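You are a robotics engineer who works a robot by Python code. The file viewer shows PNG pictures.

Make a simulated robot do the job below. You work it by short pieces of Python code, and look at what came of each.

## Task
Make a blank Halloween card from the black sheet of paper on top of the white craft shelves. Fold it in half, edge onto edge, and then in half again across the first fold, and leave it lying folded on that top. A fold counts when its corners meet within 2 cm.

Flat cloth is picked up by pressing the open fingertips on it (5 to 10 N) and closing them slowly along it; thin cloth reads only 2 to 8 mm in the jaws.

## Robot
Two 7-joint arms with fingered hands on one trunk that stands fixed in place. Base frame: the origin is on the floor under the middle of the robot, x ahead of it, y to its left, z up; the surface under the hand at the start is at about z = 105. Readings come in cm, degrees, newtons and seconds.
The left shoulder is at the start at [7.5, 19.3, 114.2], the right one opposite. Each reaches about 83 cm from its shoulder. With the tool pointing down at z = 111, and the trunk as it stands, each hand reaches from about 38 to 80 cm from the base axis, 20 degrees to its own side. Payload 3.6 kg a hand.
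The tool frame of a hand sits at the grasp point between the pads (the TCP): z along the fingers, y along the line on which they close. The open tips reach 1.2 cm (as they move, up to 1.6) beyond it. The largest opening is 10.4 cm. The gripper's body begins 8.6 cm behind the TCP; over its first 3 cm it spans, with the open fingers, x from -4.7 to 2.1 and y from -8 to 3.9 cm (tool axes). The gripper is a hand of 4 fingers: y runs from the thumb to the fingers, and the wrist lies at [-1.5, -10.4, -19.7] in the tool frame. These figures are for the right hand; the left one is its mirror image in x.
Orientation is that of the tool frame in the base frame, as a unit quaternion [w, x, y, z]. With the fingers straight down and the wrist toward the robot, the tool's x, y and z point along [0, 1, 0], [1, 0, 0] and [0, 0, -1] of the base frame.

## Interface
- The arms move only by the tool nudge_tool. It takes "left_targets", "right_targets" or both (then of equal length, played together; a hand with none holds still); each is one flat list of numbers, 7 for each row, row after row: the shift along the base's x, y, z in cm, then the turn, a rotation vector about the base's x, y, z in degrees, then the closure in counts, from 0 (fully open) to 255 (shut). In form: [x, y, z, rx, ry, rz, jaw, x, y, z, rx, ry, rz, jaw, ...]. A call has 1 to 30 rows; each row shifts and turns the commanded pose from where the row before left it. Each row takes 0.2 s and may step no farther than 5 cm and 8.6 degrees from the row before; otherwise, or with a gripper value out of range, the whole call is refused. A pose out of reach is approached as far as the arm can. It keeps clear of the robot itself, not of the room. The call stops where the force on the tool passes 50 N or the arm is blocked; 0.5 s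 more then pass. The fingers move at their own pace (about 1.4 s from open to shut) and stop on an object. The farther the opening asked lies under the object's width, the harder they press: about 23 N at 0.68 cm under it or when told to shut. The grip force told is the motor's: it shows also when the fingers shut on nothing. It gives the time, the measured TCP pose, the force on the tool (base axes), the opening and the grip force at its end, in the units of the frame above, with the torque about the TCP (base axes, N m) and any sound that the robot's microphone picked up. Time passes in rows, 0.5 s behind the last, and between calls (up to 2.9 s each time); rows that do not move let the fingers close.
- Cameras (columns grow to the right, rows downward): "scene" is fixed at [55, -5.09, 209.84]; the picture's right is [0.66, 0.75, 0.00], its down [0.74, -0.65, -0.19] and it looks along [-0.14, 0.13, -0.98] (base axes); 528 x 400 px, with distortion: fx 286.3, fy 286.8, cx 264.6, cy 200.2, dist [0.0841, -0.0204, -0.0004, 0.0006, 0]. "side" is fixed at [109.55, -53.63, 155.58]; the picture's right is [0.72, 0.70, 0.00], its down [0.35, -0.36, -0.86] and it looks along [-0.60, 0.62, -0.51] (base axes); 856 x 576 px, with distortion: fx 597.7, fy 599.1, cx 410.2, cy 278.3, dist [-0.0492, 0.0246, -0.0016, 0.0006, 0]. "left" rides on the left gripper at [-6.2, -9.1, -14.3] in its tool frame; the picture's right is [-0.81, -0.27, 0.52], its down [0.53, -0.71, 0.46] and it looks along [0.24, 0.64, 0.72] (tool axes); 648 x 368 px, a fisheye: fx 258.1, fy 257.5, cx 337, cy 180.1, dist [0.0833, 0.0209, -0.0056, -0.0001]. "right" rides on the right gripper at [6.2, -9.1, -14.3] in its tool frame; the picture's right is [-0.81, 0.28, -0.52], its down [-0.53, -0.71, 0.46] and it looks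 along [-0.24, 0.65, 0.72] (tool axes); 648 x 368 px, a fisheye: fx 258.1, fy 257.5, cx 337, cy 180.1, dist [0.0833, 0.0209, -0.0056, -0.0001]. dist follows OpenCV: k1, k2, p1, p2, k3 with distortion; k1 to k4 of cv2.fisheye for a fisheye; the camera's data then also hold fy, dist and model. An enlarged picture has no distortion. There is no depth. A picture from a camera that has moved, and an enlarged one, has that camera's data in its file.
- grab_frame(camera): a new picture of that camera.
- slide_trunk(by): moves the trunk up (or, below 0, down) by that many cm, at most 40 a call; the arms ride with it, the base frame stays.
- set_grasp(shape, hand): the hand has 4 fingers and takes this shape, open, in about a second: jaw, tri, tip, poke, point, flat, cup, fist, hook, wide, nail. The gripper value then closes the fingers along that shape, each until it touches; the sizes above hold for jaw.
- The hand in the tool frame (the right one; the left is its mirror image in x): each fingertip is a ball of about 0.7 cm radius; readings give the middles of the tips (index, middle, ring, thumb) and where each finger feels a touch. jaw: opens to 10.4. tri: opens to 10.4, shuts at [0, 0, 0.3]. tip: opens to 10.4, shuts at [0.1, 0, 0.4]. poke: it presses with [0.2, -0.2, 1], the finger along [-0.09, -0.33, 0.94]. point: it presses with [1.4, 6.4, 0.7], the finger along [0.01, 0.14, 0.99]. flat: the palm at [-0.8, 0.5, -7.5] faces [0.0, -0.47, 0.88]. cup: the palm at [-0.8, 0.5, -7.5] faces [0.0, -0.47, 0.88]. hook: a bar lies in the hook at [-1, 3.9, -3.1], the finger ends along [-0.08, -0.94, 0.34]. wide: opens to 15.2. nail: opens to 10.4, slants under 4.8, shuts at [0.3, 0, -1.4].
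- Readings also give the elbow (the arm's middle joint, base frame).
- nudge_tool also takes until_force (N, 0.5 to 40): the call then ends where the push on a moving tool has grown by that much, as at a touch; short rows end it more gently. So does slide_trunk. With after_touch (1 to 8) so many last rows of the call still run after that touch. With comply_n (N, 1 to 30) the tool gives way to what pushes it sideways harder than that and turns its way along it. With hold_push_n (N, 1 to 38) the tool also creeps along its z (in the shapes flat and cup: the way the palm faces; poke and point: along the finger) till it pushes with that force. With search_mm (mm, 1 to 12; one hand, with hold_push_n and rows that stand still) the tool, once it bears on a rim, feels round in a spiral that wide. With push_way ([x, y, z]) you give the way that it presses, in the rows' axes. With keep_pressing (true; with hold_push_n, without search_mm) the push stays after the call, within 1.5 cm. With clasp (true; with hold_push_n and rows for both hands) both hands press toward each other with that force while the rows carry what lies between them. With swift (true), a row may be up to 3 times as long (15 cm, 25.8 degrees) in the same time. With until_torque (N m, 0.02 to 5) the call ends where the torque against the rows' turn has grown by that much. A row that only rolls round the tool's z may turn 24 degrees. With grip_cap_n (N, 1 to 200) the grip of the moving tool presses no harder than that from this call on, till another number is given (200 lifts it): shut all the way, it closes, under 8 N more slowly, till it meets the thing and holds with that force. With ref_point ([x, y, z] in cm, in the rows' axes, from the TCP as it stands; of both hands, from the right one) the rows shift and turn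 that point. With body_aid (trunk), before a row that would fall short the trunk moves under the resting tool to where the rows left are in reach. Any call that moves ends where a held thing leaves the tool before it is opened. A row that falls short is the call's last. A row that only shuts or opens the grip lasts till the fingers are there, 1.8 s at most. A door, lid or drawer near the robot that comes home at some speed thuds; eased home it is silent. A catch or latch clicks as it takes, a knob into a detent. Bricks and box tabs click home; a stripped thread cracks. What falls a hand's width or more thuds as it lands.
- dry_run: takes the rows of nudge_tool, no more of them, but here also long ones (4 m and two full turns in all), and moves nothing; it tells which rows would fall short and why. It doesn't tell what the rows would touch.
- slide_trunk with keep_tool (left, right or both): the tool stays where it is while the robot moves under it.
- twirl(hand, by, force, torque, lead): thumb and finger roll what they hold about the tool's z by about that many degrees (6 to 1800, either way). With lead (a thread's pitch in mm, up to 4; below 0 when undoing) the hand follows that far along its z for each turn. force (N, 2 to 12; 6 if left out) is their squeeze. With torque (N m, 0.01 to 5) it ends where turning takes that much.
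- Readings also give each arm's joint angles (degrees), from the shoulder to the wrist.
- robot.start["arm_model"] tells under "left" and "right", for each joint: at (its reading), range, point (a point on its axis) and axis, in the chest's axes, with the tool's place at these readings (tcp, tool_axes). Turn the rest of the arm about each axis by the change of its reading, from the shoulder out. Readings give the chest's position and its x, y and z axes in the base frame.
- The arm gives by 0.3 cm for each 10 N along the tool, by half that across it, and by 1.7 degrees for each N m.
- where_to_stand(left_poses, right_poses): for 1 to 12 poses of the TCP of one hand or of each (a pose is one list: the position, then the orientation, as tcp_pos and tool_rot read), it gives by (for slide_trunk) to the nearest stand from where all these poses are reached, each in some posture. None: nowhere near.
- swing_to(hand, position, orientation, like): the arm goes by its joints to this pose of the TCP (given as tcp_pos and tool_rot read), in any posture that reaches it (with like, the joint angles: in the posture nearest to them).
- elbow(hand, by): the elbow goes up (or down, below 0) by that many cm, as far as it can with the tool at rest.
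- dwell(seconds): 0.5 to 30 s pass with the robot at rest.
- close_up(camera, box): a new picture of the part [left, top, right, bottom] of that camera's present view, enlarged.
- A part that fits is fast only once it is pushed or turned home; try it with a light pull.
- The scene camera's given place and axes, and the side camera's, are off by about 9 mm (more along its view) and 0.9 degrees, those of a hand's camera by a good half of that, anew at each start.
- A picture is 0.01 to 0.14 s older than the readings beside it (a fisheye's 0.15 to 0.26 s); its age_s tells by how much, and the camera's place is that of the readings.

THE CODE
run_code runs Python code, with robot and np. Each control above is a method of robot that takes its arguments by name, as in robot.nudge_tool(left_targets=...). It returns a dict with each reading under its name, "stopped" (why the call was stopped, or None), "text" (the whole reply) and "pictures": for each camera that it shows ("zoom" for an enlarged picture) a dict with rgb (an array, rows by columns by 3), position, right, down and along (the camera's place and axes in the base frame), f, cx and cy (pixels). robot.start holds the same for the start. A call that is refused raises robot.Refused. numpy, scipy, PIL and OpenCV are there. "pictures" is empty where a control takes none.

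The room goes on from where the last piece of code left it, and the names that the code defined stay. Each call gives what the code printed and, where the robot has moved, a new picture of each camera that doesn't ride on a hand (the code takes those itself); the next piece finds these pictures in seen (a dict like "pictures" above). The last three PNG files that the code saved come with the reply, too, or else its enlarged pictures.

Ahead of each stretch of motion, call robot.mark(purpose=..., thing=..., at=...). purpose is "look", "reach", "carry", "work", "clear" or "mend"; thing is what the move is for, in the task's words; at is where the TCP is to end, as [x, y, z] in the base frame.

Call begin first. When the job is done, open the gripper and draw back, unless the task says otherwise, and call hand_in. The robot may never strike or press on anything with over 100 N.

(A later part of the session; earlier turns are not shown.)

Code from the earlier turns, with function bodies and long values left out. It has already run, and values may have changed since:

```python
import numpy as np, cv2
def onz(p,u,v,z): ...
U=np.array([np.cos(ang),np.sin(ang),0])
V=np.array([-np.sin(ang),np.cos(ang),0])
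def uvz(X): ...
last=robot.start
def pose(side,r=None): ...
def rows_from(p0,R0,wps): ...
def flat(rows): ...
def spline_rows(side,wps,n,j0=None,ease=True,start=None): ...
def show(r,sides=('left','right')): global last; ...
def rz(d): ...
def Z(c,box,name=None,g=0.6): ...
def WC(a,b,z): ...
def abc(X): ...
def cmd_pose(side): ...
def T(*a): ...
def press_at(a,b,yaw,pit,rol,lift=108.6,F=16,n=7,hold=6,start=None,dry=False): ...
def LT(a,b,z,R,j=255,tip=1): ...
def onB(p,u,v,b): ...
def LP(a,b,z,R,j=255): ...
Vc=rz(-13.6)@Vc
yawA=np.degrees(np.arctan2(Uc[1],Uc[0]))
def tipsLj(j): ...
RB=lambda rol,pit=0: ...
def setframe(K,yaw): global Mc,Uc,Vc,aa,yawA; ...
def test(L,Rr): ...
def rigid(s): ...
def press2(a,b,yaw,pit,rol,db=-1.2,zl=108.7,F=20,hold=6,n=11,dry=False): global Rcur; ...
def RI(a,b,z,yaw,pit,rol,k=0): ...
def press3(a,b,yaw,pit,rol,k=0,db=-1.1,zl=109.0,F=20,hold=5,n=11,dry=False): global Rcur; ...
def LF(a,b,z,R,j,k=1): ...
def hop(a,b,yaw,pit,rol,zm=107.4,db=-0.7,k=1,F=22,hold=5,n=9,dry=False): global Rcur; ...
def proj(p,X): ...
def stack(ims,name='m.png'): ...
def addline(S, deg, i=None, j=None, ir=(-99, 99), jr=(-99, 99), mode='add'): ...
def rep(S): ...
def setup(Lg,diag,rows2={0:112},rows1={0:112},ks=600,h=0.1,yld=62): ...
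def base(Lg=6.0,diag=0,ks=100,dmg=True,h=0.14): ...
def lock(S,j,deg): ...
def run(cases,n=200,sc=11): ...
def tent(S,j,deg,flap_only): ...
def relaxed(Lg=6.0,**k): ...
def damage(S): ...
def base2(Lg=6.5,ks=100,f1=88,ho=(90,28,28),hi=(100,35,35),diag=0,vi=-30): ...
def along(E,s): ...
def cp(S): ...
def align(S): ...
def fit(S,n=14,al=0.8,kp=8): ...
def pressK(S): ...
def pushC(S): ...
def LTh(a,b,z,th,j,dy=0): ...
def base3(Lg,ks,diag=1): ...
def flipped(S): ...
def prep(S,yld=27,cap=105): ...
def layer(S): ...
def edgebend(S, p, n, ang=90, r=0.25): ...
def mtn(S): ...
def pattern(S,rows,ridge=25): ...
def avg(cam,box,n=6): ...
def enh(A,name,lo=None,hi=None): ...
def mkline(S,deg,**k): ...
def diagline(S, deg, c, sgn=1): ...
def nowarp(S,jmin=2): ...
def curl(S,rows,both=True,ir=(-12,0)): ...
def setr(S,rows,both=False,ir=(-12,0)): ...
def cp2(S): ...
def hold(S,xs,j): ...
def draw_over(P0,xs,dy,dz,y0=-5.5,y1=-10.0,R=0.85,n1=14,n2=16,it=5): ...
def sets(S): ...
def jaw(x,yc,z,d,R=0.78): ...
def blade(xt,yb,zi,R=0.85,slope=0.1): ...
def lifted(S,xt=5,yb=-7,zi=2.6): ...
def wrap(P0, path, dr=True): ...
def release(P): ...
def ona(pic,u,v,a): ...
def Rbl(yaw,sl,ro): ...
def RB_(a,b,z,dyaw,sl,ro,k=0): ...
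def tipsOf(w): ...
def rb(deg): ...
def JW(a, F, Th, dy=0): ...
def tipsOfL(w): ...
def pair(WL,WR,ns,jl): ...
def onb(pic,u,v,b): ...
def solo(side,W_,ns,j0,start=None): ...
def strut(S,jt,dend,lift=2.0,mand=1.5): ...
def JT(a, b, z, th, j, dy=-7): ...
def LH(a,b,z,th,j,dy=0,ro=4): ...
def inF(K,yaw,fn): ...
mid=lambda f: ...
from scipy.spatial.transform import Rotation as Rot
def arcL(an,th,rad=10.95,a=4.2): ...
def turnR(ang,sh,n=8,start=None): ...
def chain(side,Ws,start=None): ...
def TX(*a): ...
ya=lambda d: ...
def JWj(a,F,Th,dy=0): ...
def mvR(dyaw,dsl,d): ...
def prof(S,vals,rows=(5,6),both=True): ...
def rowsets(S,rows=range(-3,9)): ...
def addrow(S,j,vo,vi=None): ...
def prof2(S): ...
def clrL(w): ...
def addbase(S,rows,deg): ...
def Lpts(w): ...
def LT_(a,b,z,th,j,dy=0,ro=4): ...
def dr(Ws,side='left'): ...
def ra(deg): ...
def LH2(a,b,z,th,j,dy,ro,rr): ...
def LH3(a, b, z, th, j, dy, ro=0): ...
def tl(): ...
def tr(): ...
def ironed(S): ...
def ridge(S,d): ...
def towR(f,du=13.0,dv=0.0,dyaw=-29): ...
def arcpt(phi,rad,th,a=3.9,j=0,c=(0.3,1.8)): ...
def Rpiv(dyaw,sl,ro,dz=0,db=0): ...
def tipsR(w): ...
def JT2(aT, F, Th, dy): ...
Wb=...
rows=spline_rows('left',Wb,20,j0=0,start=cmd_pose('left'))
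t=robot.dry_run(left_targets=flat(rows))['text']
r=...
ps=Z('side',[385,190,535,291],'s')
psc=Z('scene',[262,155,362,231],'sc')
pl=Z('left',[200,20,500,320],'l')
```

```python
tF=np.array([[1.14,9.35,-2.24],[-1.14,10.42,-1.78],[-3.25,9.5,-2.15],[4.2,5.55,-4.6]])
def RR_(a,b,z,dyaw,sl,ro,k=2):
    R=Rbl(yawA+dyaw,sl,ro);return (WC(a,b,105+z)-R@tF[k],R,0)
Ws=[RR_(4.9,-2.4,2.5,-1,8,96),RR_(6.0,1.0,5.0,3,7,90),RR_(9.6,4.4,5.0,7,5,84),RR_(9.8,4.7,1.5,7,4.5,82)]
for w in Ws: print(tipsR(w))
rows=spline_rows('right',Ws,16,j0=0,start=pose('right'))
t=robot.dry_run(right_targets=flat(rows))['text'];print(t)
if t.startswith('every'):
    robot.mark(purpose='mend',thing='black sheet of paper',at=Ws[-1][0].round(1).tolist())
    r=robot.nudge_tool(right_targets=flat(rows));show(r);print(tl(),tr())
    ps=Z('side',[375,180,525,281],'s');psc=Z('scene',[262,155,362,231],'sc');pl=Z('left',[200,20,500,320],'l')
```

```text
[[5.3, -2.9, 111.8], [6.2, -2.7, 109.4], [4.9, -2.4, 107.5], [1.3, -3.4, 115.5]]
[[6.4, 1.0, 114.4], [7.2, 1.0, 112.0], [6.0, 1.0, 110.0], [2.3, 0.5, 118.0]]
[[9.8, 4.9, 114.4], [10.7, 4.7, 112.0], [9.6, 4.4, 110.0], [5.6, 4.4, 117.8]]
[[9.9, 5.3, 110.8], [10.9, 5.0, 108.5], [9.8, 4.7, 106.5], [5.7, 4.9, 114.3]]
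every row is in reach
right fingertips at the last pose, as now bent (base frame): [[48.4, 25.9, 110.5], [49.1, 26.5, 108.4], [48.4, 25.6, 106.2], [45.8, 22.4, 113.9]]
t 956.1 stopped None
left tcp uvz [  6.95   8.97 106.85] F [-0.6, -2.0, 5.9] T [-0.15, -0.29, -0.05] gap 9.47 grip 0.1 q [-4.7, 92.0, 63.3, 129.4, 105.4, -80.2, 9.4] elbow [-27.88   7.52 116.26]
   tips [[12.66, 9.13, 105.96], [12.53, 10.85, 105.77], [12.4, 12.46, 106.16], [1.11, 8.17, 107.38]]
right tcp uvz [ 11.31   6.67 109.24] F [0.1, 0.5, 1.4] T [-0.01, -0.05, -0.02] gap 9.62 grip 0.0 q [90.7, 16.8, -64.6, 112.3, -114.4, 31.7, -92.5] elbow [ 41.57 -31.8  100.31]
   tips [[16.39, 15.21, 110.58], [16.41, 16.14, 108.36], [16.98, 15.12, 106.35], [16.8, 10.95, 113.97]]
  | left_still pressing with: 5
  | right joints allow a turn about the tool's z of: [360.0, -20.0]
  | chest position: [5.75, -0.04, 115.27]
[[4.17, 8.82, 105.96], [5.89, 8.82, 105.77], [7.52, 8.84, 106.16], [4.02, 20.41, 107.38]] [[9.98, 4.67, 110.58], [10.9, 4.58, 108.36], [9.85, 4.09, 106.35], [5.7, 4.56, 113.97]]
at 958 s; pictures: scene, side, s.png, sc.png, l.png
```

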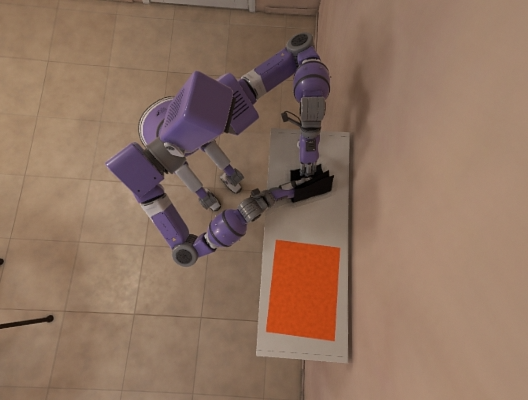

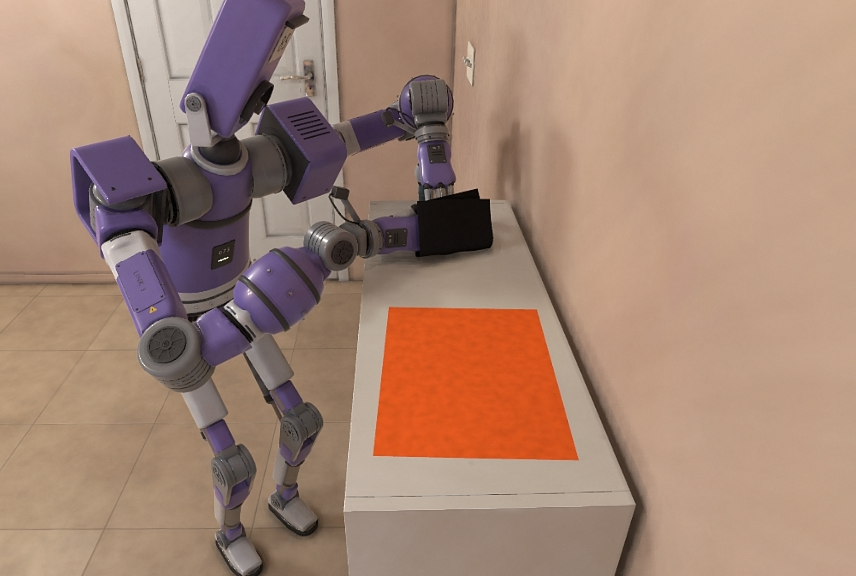

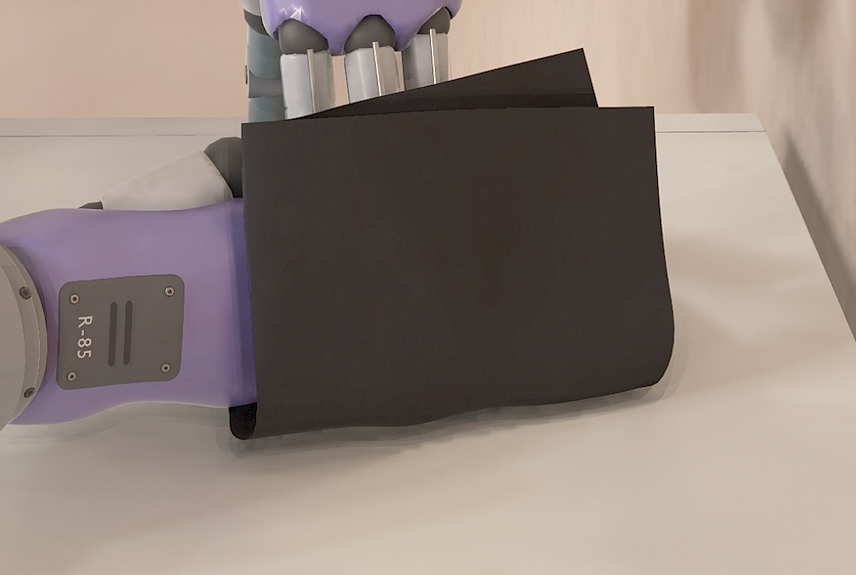

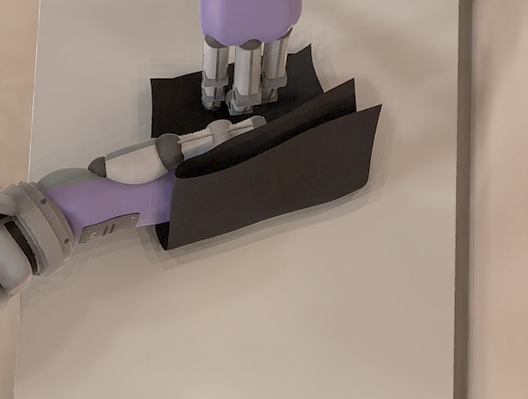

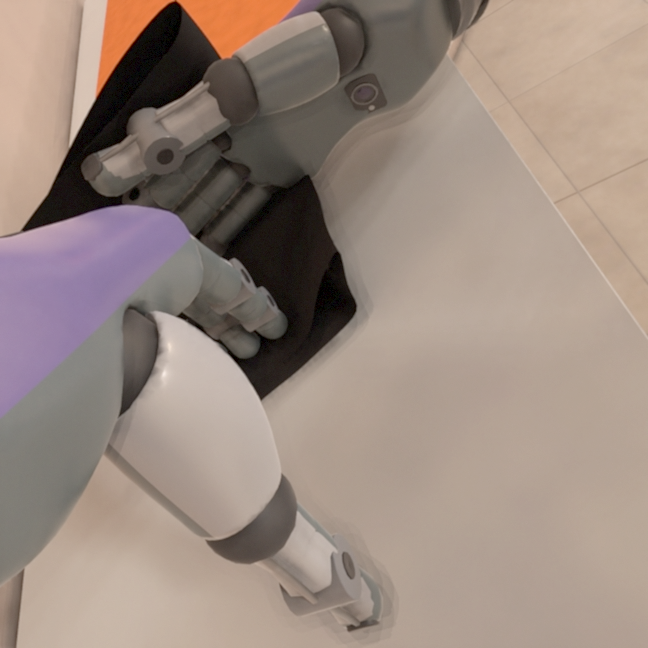

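```python
w=RR_(9.9,5.0,1.15,7,6.5,82)
rows=solo('right',[w],[3],0)
robot.mark(purpose='mend',thing='black sheet of paper',at=w[0].round(1).tolist())
r=robot.nudge_tool(right_targets=flat(rows+[[0,0,-0.12,0,0,0,0]]*2+[[0,0,0,0,0,0,0]]*3),hold_push_n=4.0,push_way=[0,0,-1],keep_pressing=True);show(r);print(tl(),tr())
pl=Z('left',[200,20,500,320],'l');pr_=Z('right',[160,20,520,330],'r');psc=Z('scene',[280,155,350,208],'sc')
```

```text
t 963.1 stopped None
left tcp uvz [  6.88   8.94 106.9 ] F [-0.3, 1.1, 4.6] T [-0.14, -0.28, 0.02] gap 9.47 grip 0.1 q [-4.6, 92.0, 63.2, 129.4, 105.4, -80.2, 9.6] elbow [-27.88   7.52 116.26]
   tips [[12.59, 9.11, 106.02], [12.46, 10.83, 105.83], [12.44, 12.6, 106.23], [1.04, 8.13, 107.42]]
right tcp uvz [ 10.93   6.97 108.74] F [1.8, -0.9, 3.3] T [-0.02, -0.38, -0.11] gap 9.62 grip 0.1 q [91.1, 16.1, -65.2, 111.8, -114.9, 32.7, -92.4] elbow [ 41.06 -31.33 100.45]
   tips [[15.95, 15.56, 110.06], [16.0, 16.46, 107.83], [16.45, 15.51, 105.74], [16.31, 11.35, 113.52]]
  | left_mean force: [-0.95, 0.56, 5.26]
  | left_still pressing with: 5
  | right_mean force: [1.35, -1.26, 3.49]
  | right_still pressing with: 4
  | right joints allow a turn about the tool's z of: [360.0, -20.0]
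  | chest position: [5.74, -0.04, 115.27]
[[4.16, 8.89, 106.02], [5.88, 8.9, 105.83], [7.65, 8.79, 106.23], [3.99, 20.48, 107.42]] [[10.36, 5.09, 110.06], [11.25, 4.97, 107.83], [10.27, 4.59, 105.74], [6.13, 5.02, 113.52]]
at 966 s; pictures: scene, side, l.png, r.png, sc.png
```

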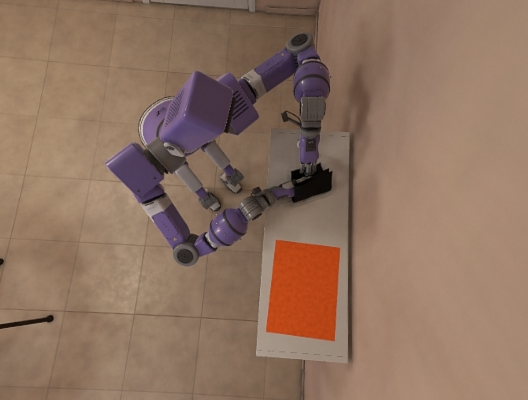

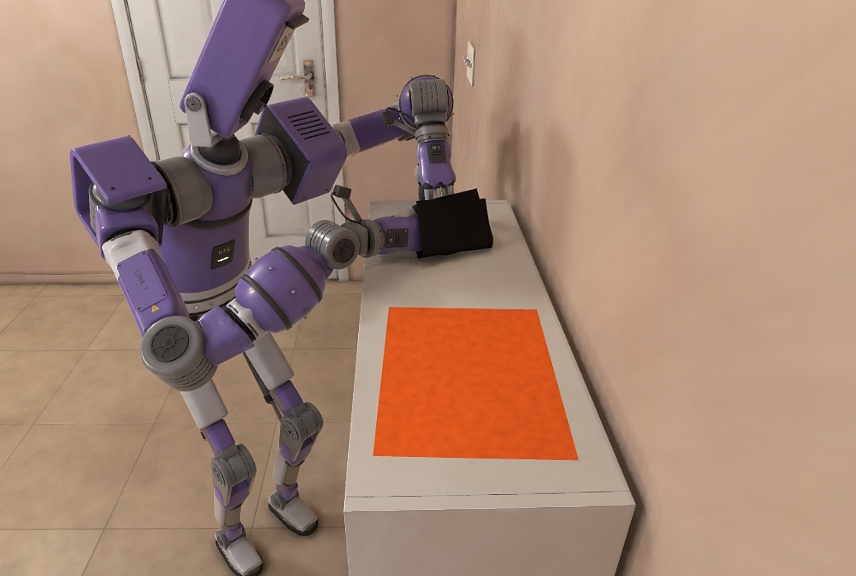

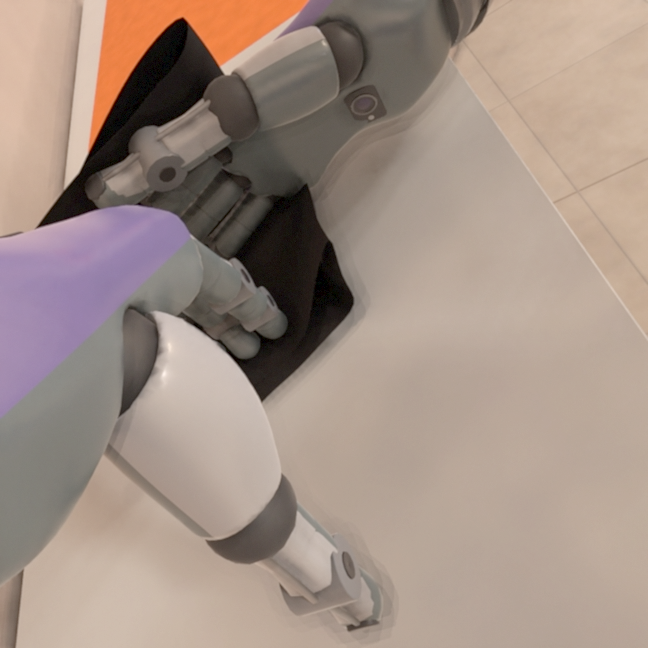

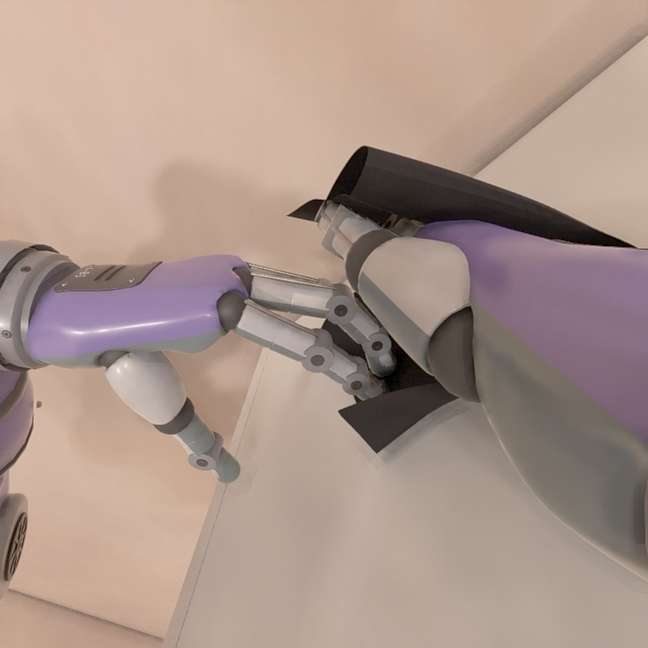

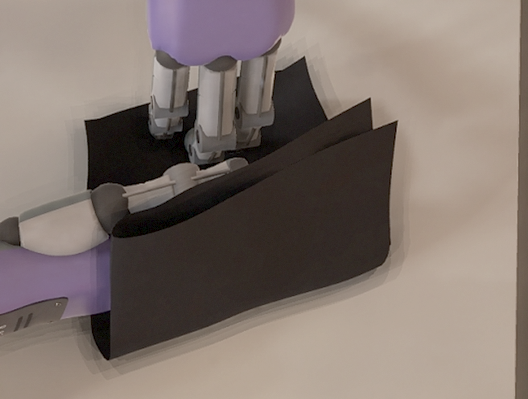

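```python
WL=[LH(4.3,8.7,3.5,97,0,4,0),LH(4.6,10.5,7.0,97,40,5,0),LH(5.5,16.0,6.0,95,140,7,0)]
for w in WL: print(tipsOfL(w),Lpts(w))
rows=spline_rows('left',WL,12,j0=0,start=pose('left'))
t=robot.dry_run(left_targets=flat(rows))['text'];print(t)
if t.startswith('every'):
    robot.mark(purpose='mend',thing='black sheet of paper',at=WL[-1][0].round(1).tolist())
    r=robot.nudge_tool(left_targets=flat(rows));show(r);print(tl(),tr());jl=140
    pl=Z('left',[230,20,500,290],'l');pr_=Z('right',[220,60,480,300],'r');psc=Z('scene',[280,152,350,205],'sc')
```

```text
[[4.3, 8.7, 108.5], [6.0, 8.8, 108.4], [7.7, 8.8, 108.8], [4.1, 20.5, 110.0]] {'cam': [-2.2, 21.4, 124.8], 'wrist': [5.4, 22.6, 130.3]}
[[4.6, 10.5, 112.0], [6.3, 10.7, 111.9], [8.0, 10.7, 112.3], [4.3, 20.7, 113.4]] {'cam': [-2.1, 22.3, 128.2], 'wrist': [5.6, 23.6, 133.7]}
[[5.5, 16.0, 111.0], [7.2, 16.2, 110.9], [8.9, 16.3, 111.3], [5.3, 22.2, 111.6]] {'cam': [-1.4, 26.1, 126.6], 'wrist': [6.2, 27.8, 132.1]}
every row is in reach
left fingertips at the last pose, as now bent (base frame): [[38.4, 28.5, 110.3], [40.2, 29.4, 110.3], [41.2, 30.8, 110.7], [29.7, 34.6, 111.8]]
t 970.9 stopped None
left tcp uvz [  2.25   9.94 111.35] F [-0.1, 0.0, -0.8] T [0.04, -0.04, 0.04] gap 5.11 grip 4.3 q [3.9, 87.1, 67.5, 125.8, 109.7, -92.9, 8.1] elbow [-29.22   6.42 114.58]
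   tips [[5.3, 10.11, 110.63], [5.01, 11.63, 110.6], [4.86, 13.19, 110.9], [-1.04, 9.22, 111.41]]
right tcp uvz [ 10.77   6.79 108.76] F [0.1, -0.5, 3.2] T [0.06, -0.35, 0.06] gap 9.62 grip 0.0 q [90.9, 16.0, -65.3, 111.9, -114.8, 32.4, -92.7] elbow [ 41.   -31.55 100.27]
   tips [[15.76, 15.4, 110.09], [15.81, 16.3, 107.86], [16.39, 15.36, 105.78], [16.15, 11.18, 113.53]]
  | right_still pressing with: 4
  | left joints allow a turn about the tool's z of: [170.0, -170.0]
  | chest position: [5.76, -0.02, 115.27]
[[5.66, 16.09, 110.63], [7.2, 16.27, 110.6], [8.77, 16.31, 110.9], [5.22, 22.47, 111.41]] [[10.21, 5.29, 110.09], [11.1, 5.18, 107.86], [10.12, 4.66, 105.78], [5.98, 5.2, 113.53]]
at 971 s; pictures: scene, side, l.png, r.png, sc.png
```

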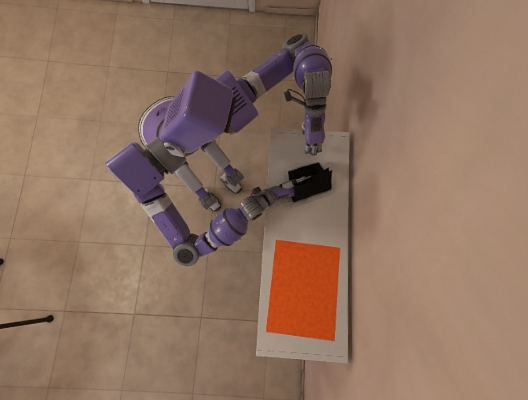

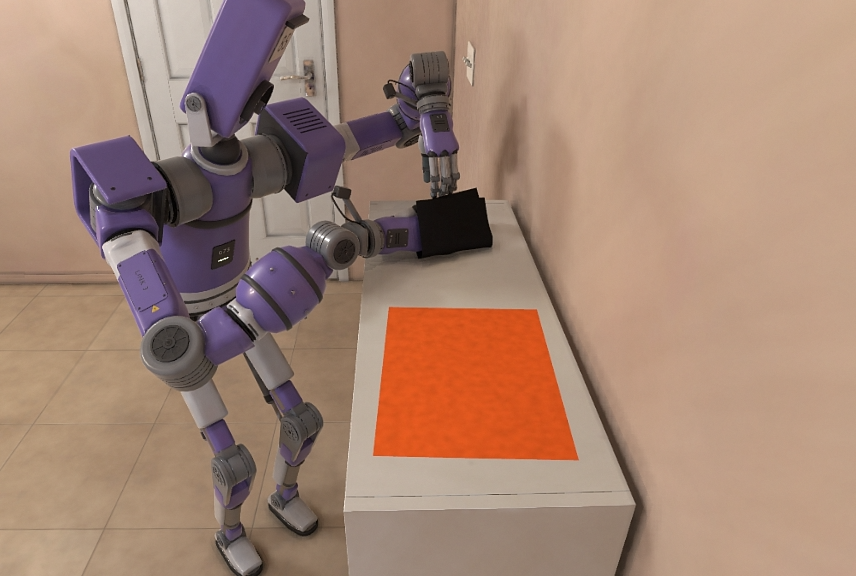

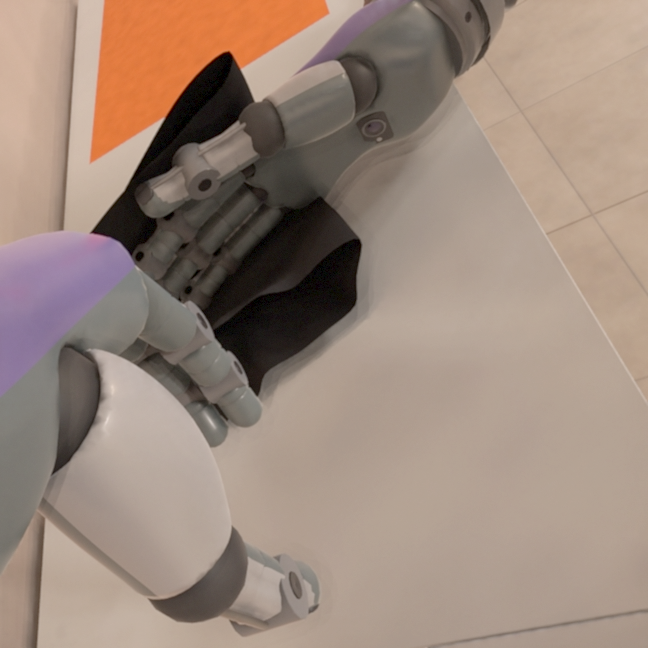

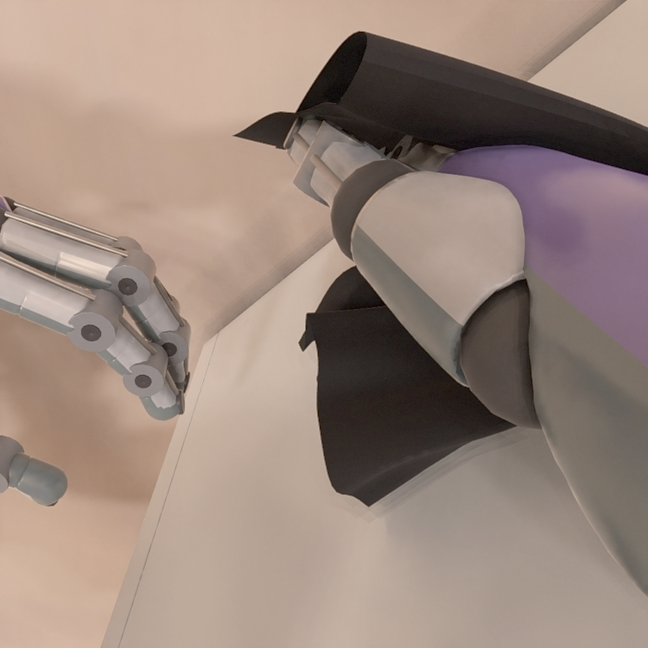

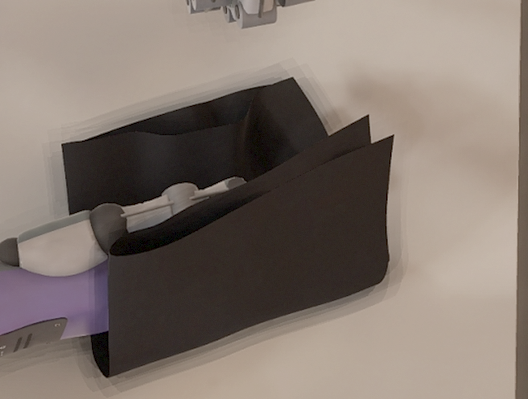

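```python
psc2=Z('scene',[300,154,330,177],'sc2',0.35)
pr2=Z('right',[320,150,400,230],'r2',0.35)
print('M2',T((psc,62,143),(pr_,368,506),(pl,360,243)),T((psc,62,143),(pl,360,243)),T((psc,62,143),(pr_,333,490)))
print('corner',T((psc,293,77),(pr_,303,351)),T((psc,293,77),(pr_,355,266)),T((psc,293,77),(pr_,320,300)))
print('inner hump',T((psc,240,125),(pr_,307,313)),T((psc,240,125),(pl,217,330)))
print('inner mid',T((psc,135,132),(pl,298,283)))
```

```text
M2 ([-1.2, 9.2, 108.0], [0.31, 0.29, 0.2]) ([-1.2, 9.3, 108.4], [0.06, 0.06]) ([-1.2, 9.3, 108.6], [0.07, 0.07])
corner ([10.7, 13.0, 105.8], [0.07, 0.07]) ([10.5, 10.3, 108.0], [1.94, 1.94]) ([10.6, 11.5, 107.5], [0.92, 0.92])
inner hump ([7.4, 9.9, 108.8], [0.13, 0.13]) ([7.0, 9.7, 108.6], [0.43, 0.43])
inner mid ([2.2, 9.7, 108.6], [0.19, 0.19])
at 971 s; pictures: sc2.png, r2.png
```

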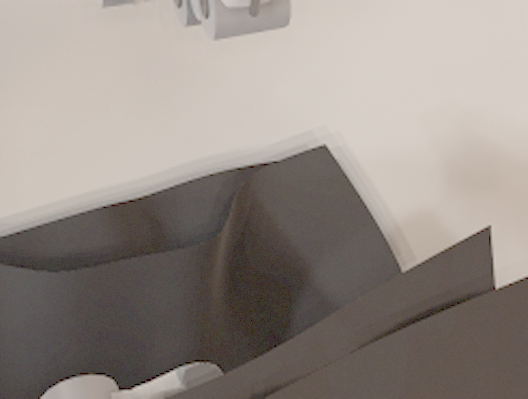

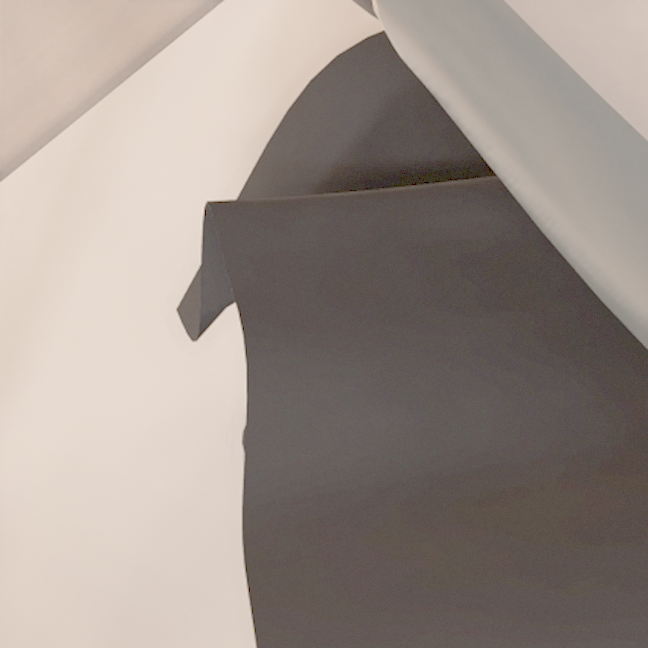

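```python
for th,b,z in ((55,19,5.5),(60,18,5),(65,17,5)):
    WL=[LH(9,17.5,6.0,80,160,9,0),LH(13.5,b,z,th,200,12,0)]
    print(tipsOfL(WL[-1]),Lpts(WL[-1]),clrL(WL[-1]))
    rows=spline_rows('left',WL,10,j0=140,start=cmd_pose('left'))
    t=robot.dry_run(left_targets=flat(rows))['text'];print(t[:250])
    if t.startswith('every'): break
if t.startswith('every'):
    robot.mark(purpose='look',thing='black sheet of paper',at=WL[-1][0].round(1).tolist())
    r=robot.nudge_tool(left_targets=flat(rows));show(r,('left',));print(tl(),tr());jl=200
    pl=Z('left',[280,40,520,280],'l',0.45)
```

```text
[[13.5, 19.0, 110.5], [15.2, 19.3, 110.4], [16.8, 19.8, 110.8], [13.4, 22.2, 108.4]] {'cam': [4.4, 34.8, 116.2], 'wrist': [11.1, 40.5, 119.9]} {'wrist': 13.8, 'body1': 21.9, 'body2': 21.4, 'pip': 21.9, 'body3': 18.7}
every row is in reach
left fingertips at the last pose, as now bent (base frame): [[40.6, 37.1, 111.1], [41.3, 38.5, 111.1], [41.9, 40.0, 111.4], [36.0, 39.9, 107.5]]
t 973.4 stopped None
left tcp uvz [  0.09  17.88 109.68] F [1.0, 0.3, -0.5] T [-0.04, 0.0, 0.01] gap 2.18 grip 0.0 q [9.1, 52.4, 67.4, 124.3, 103.1, -73.2, -18.3] elbow [-30.84  -1.31  98.25]
   tips [[1.8, 17.71, 110.35], [1.39, 19.46, 110.38], [0.84, 20.92, 110.7], [-1.14, 17.64, 108.44]]
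  | right_still pressing with: 4
  | left joints allow a turn about the tool's z of: [170.0, -60.0]
  | chest position: [5.8, 0.05, 115.29]
[[13.49, 19.05, 110.35], [15.27, 19.34, 110.38], [16.76, 19.78, 110.7], [13.62, 21.99, 108.44]] [[10.24, 5.29, 110.11], [11.14, 5.18, 107.88], [10.08, 4.71, 105.72], [6.01, 5.2, 113.55]]
at 973 s; pictures: scene, side, l.png
```

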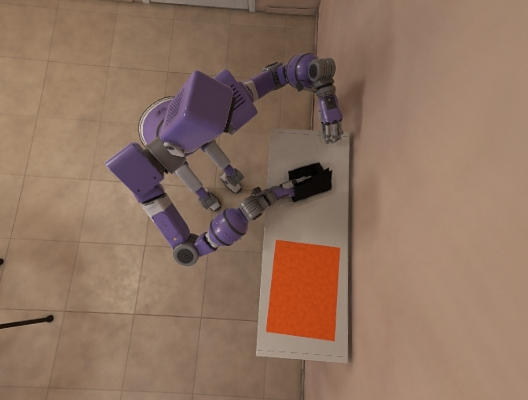

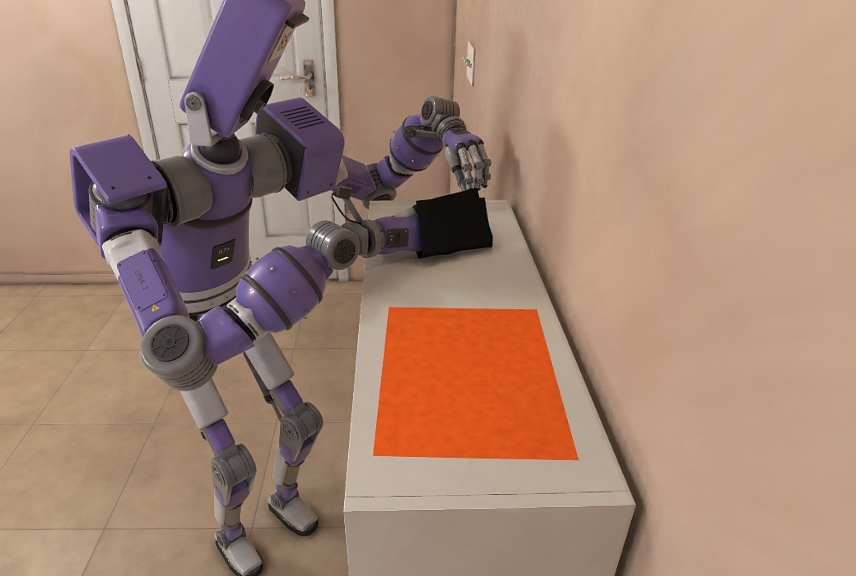

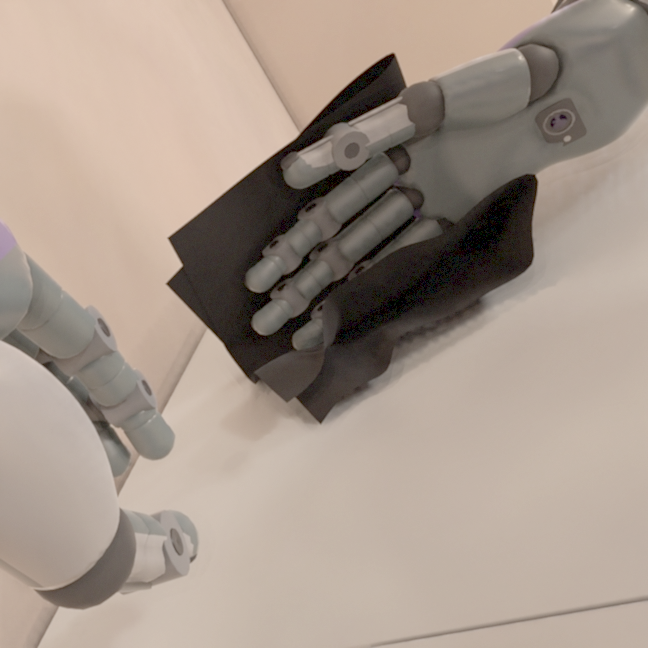

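```python
pl2=Z('left',[355,130,455,230],'l2',0.35)
pl3=Z('left',[400,85,500,185],'l3',0.35)
psc=Z('scene',[280,152,350,205],'sc',0.45)
print(T((pl,287,402),(psc,293,77)),T((pl,320,422),(psc,293,77)))
for uv in [(320,422),(355,392),(385,372),(393,348),(440,325),(482,295),(533,262),(535,176)]: print(uv,[abc(onz(pl,*uv,z)).round(1).tolist() for z in (105.2,106,107)])
```

```text
([10.6, 12.7, 106.4], [0.05, 0.05]) ([10.3, 13.0, 105.2], [0.56, 0.56])
(320, 422) [[9.7, 13.3, 105.2], [9.3, 14.8, 106.0], [8.9, 16.8, 107.0]]
(355, 392) [[8.0, 12.1, 105.2], [7.8, 13.8, 106.0], [7.5, 15.9, 107.0]]
(385, 372) [[6.7, 11.7, 105.2], [6.5, 13.4, 106.0], [6.3, 15.5, 107.0]]
(393, 348) [[6.0, 9.8, 105.2], [5.9, 11.7, 106.0], [5.8, 13.9, 107.0]]
(440, 325) [[4.0, 9.9, 105.2], [4.0, 11.7, 106.0], [4.1, 14.0, 107.0]]
(482, 295) [[2.0, 9.1, 105.2], [2.2, 10.9, 106.0], [2.4, 13.3, 107.0]]
(533, 262) [[-0.2, 8.4, 105.2], [0.1, 10.3, 106.0], [0.6, 12.7, 107.0]]
(535, 176) [[-4.0, -2.4, 105.2], [-3.4, 0.3, 106.0], [-2.6, 3.7, 107.0]]
at 973 s; pictures: l2.png, l3.png, sc.png
```

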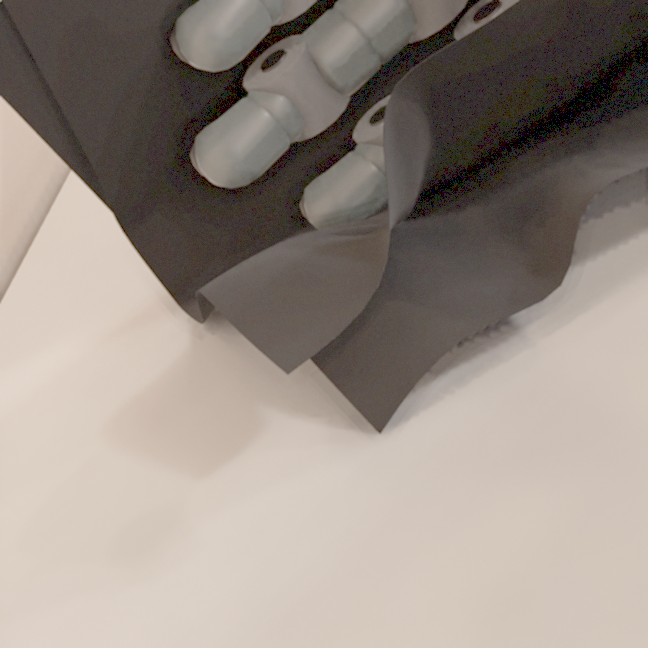

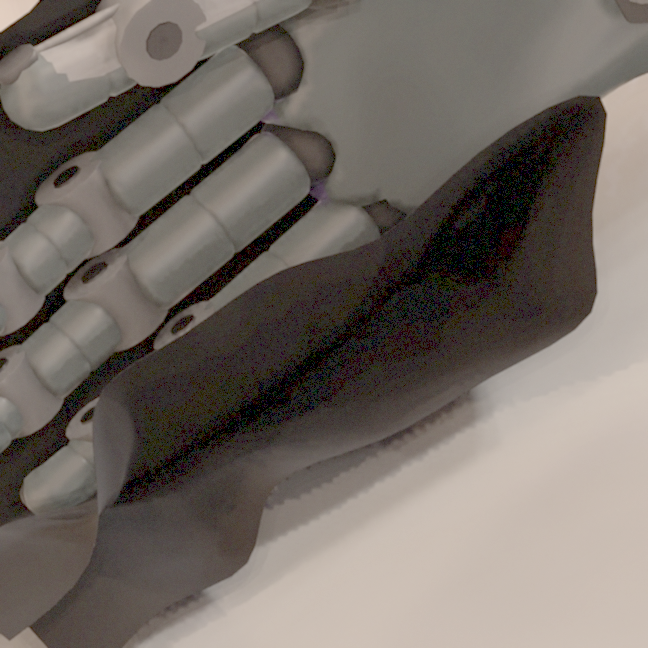

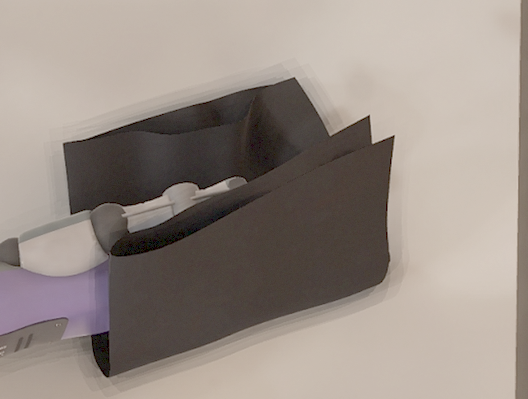

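```python
def edge_pts(pic,xs,y0,y1,thr=None):
    g=pic['rgb'].astype(float).mean(2);out=[]
    for x in xs:
        col=g[y0:y1,x];t=(col.max()+np.percentile(col,10))/2;k=np.argmax(col<t);out.append((x,y0+k-0.5))
    return out
se=edge_pts(psc,range(70,295,15),60,170)
poly=np.array([(598,100),(592,300),(575,325),(470,392),(390,438),(300,470),(268,490),(255,560),(225,585),(150,635)],float)
def cross(pic,pts,poly,sp):
    best=None
    for z in np.arange(105,109.5,0.05):
        X=onz(psc,*sp,z);q=np.array(proj(pic,X));d=min(np.linalg.norm(q-(a+np.clip((q-a)@(b-a)/((b-a)@(b-a)),0,1)*(b-a))) for a,b in zip(poly[:-1],poly[1:]))
        if best is None or d<best[0]: best=(d,X)
    return round(best[0],1),abc(best[1]).round(1).tolist()
poly2=np.array([(648,168),(590,200),(570,270),(510,318),(440,358),(400,400),(381,432)],float)
for sp in se: print(sp,cross(pl3,None,poly,sp),cross(pl2,None,poly2,sp))
```

```text
(70, np.float64(140.5)) (np.float64(0.5), [-0.6, 9.7, 107.4]) (np.float64(407.7), [-0.4, 10.3, 105.4])
(85, np.float64(138.5)) (np.float64(0.6), [0.3, 10.2, 105.9]) (np.float64(344.9), [0.3, 10.4, 105.4])
(100, np.float64(132.5)) (np.float64(1.3), [1.0, 10.5, 105.8]) (np.float64(285.4), [1.1, 10.6, 105.6])
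(115, np.float64(127.5)) (np.float64(1.5), [1.8, 10.7, 105.8]) (np.float64(226.1), [1.8, 10.8, 105.7])
(130, np.float64(122.5)) (np.float64(0.7), [2.5, 11.0, 105.9]) (np.float64(167.5), [2.5, 11.0, 105.8])
(145, np.float64(117.5)) (np.float64(1.2), [3.3, 11.2, 105.9]) (np.float64(109.8), [3.3, 11.2, 105.9])
(160, np.float64(113.5)) (np.float64(1.4), [4.0, 11.3, 106.0]) (np.float64(52.8), [4.0, 11.3, 106.0])
(175, np.float64(108.5)) (np.float64(0.4), [4.8, 11.5, 106.2]) (np.float64(0.6), [4.8, 11.5, 106.2])
(190, np.float64(104.5)) (np.float64(1.3), [5.5, 11.6, 106.3]) (np.float64(0.3), [5.5, 11.6, 106.2])
(205, np.float64(100.5)) (np.float64(0.8), [6.4, 12.0, 105.4]) (np.float64(0.9), [6.4, 12.0, 105.5])
(220, np.float64(96.5)) (np.float64(0.1), [7.2, 12.3, 105.3]) (np.float64(1.4), [7.1, 12.2, 105.4])
(235, np.float64(91.5)) (np.float64(1.1), [7.9, 12.5, 105.3]) (np.float64(1.2), [7.9, 12.4, 105.4])
(250, np.float64(87.5)) (np.float64(13.7), [8.7, 12.7, 105.3]) (np.float64(0.0), [8.7, 12.6, 105.4])
(265, np.float64(84.5)) (np.float64(58.1), [9.4, 12.7, 105.4]) (np.float64(0.5), [9.5, 12.8, 105.1])
(280, np.float64(80.5)) (np.float64(102.1), [10.1, 12.9, 105.6]) (np.float64(32.0), [10.2, 13.0, 105.0])
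at 973 s; pictures: none, as the robot has not moved
```

```python
setframe(WC(-0.27,-1.53,105)[:2],yawA+14.4);print(yawA,uvz(WC(0,0,105)),tr())
pR,RR=pose('right');ring=(np.array(last['right_fingertips'])@RR.T+pR)[2]
lat=rz(-7.4)@Vc
def towP(f,du,dv,dyaw,dp):
    R_=rz(dyaw*f)@Rot.from_rotvec(lat*np.radians(dp*min(1,f*4))).as_matrix();return (ring+(U*du+V*dv)*f+R_@(pR-ring),R_@RR,0)
n=10;s=np.linspace(0,1,n+1);s=0.6*s+0.4*(1-np.cos(np.pi*s))/2
rows=rows_from(pR,RR,[towP(f,7.0,0.5,-16,-2.0) for f in s[1:]])
rows=[[0,0,0,0,0,0,0]]*2+rows
t=robot.dry_run(right_targets=flat(rows))['text'];print(t)
if t.startswith('every'):
    robot.mark(purpose='mend',thing='black sheet of paper',at=towP(1,7,0.5,-16,-2)[0].round(1).tolist())
    r=robot.nudge_tool(right_targets=flat(rows+[[0,0,0,0,0,0,0]]*3),hold_push_n=8,push_way=[0,0,-1],keep_pressing=True);show(r,('right',))
    pl=Z('left',[280,20,520,260],'l',0.45);psc=Z('scene',[280,165,350,218],'sc',0.45)
```

```text
65.7 [ 23.29   5.42 105.  ] [[11.88, 3.99, 110.11], [12.72, 3.66, 107.88], [11.58, 3.47, 105.72], [7.76, 4.96, 113.55]]
every row is in reach
right fingertips at the last pose, as now bent (base frame): [[53.8, 22.0, 109.7], [54.7, 22.4, 107.5], [54.1, 21.5, 105.3], [50.4, 19.4, 113.0]]
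t 976.8 stopped None
right tcp uvz [ 15.54   9.11 108.27] F [-0.5, 2.0, 8.2] T [-0.01, -0.76, 0.18] gap 9.62 grip 0.1 q [80.9, 14.5, -57.8, 115.1, -141.1, 39.6, -79.0] elbow [ 38.78 -32.91  96.02]
   tips [[22.63, 16.0, 110.0], [22.94, 16.96, 107.82], [23.29, 15.85, 105.8], [21.83, 11.68, 113.25]]
  | left_mean force: [0.07, 0.08, 0.02]
  | right_mean force: [-0.61, 0.81, 7.8]
  | right_still pressing with: 8
  | right joints allow a turn about the tool's z of: [310.0, -160.0]
  | chest position: [5.77, 0.07, 115.29]
at 977 s; pictures: scene, side, l.png, sc.png
```

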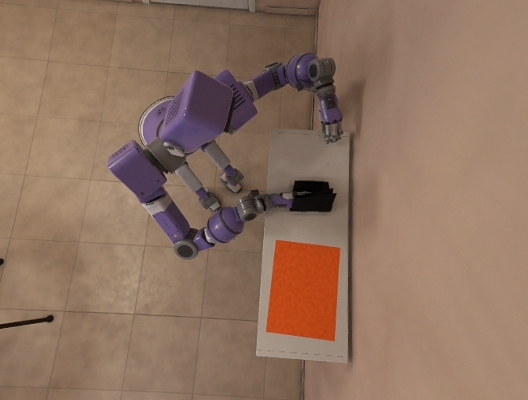

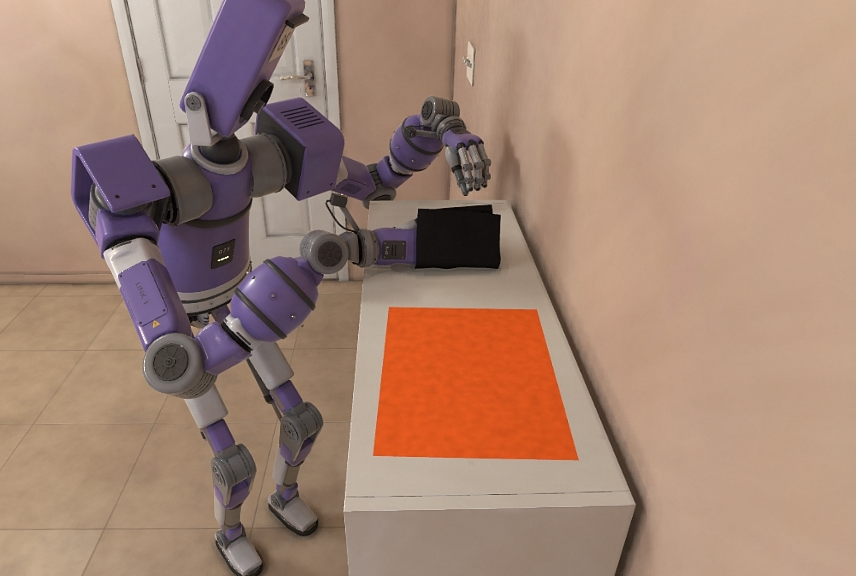

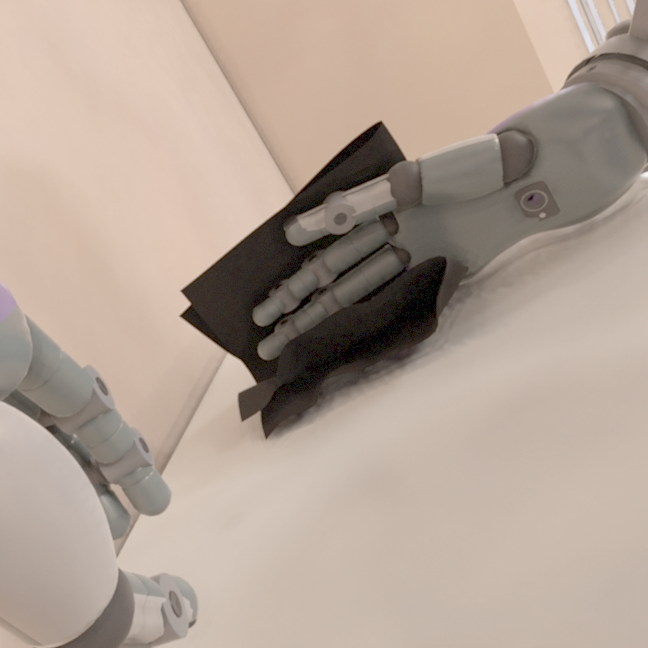

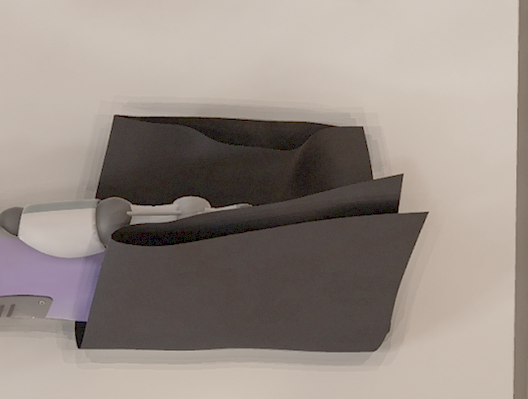

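```python
import inspect
ps=Z('scene',[265,165,355,233],'s1.png',0.6)
pd=Z('side',[385,200,535,301],'s2.png',0.6)
pl=Z('left',[0,0,648,368],'s3.png',0.7)
```

```text
at 977 s; pictures: s1.png.png, s2.png.png, s3.png.png
```

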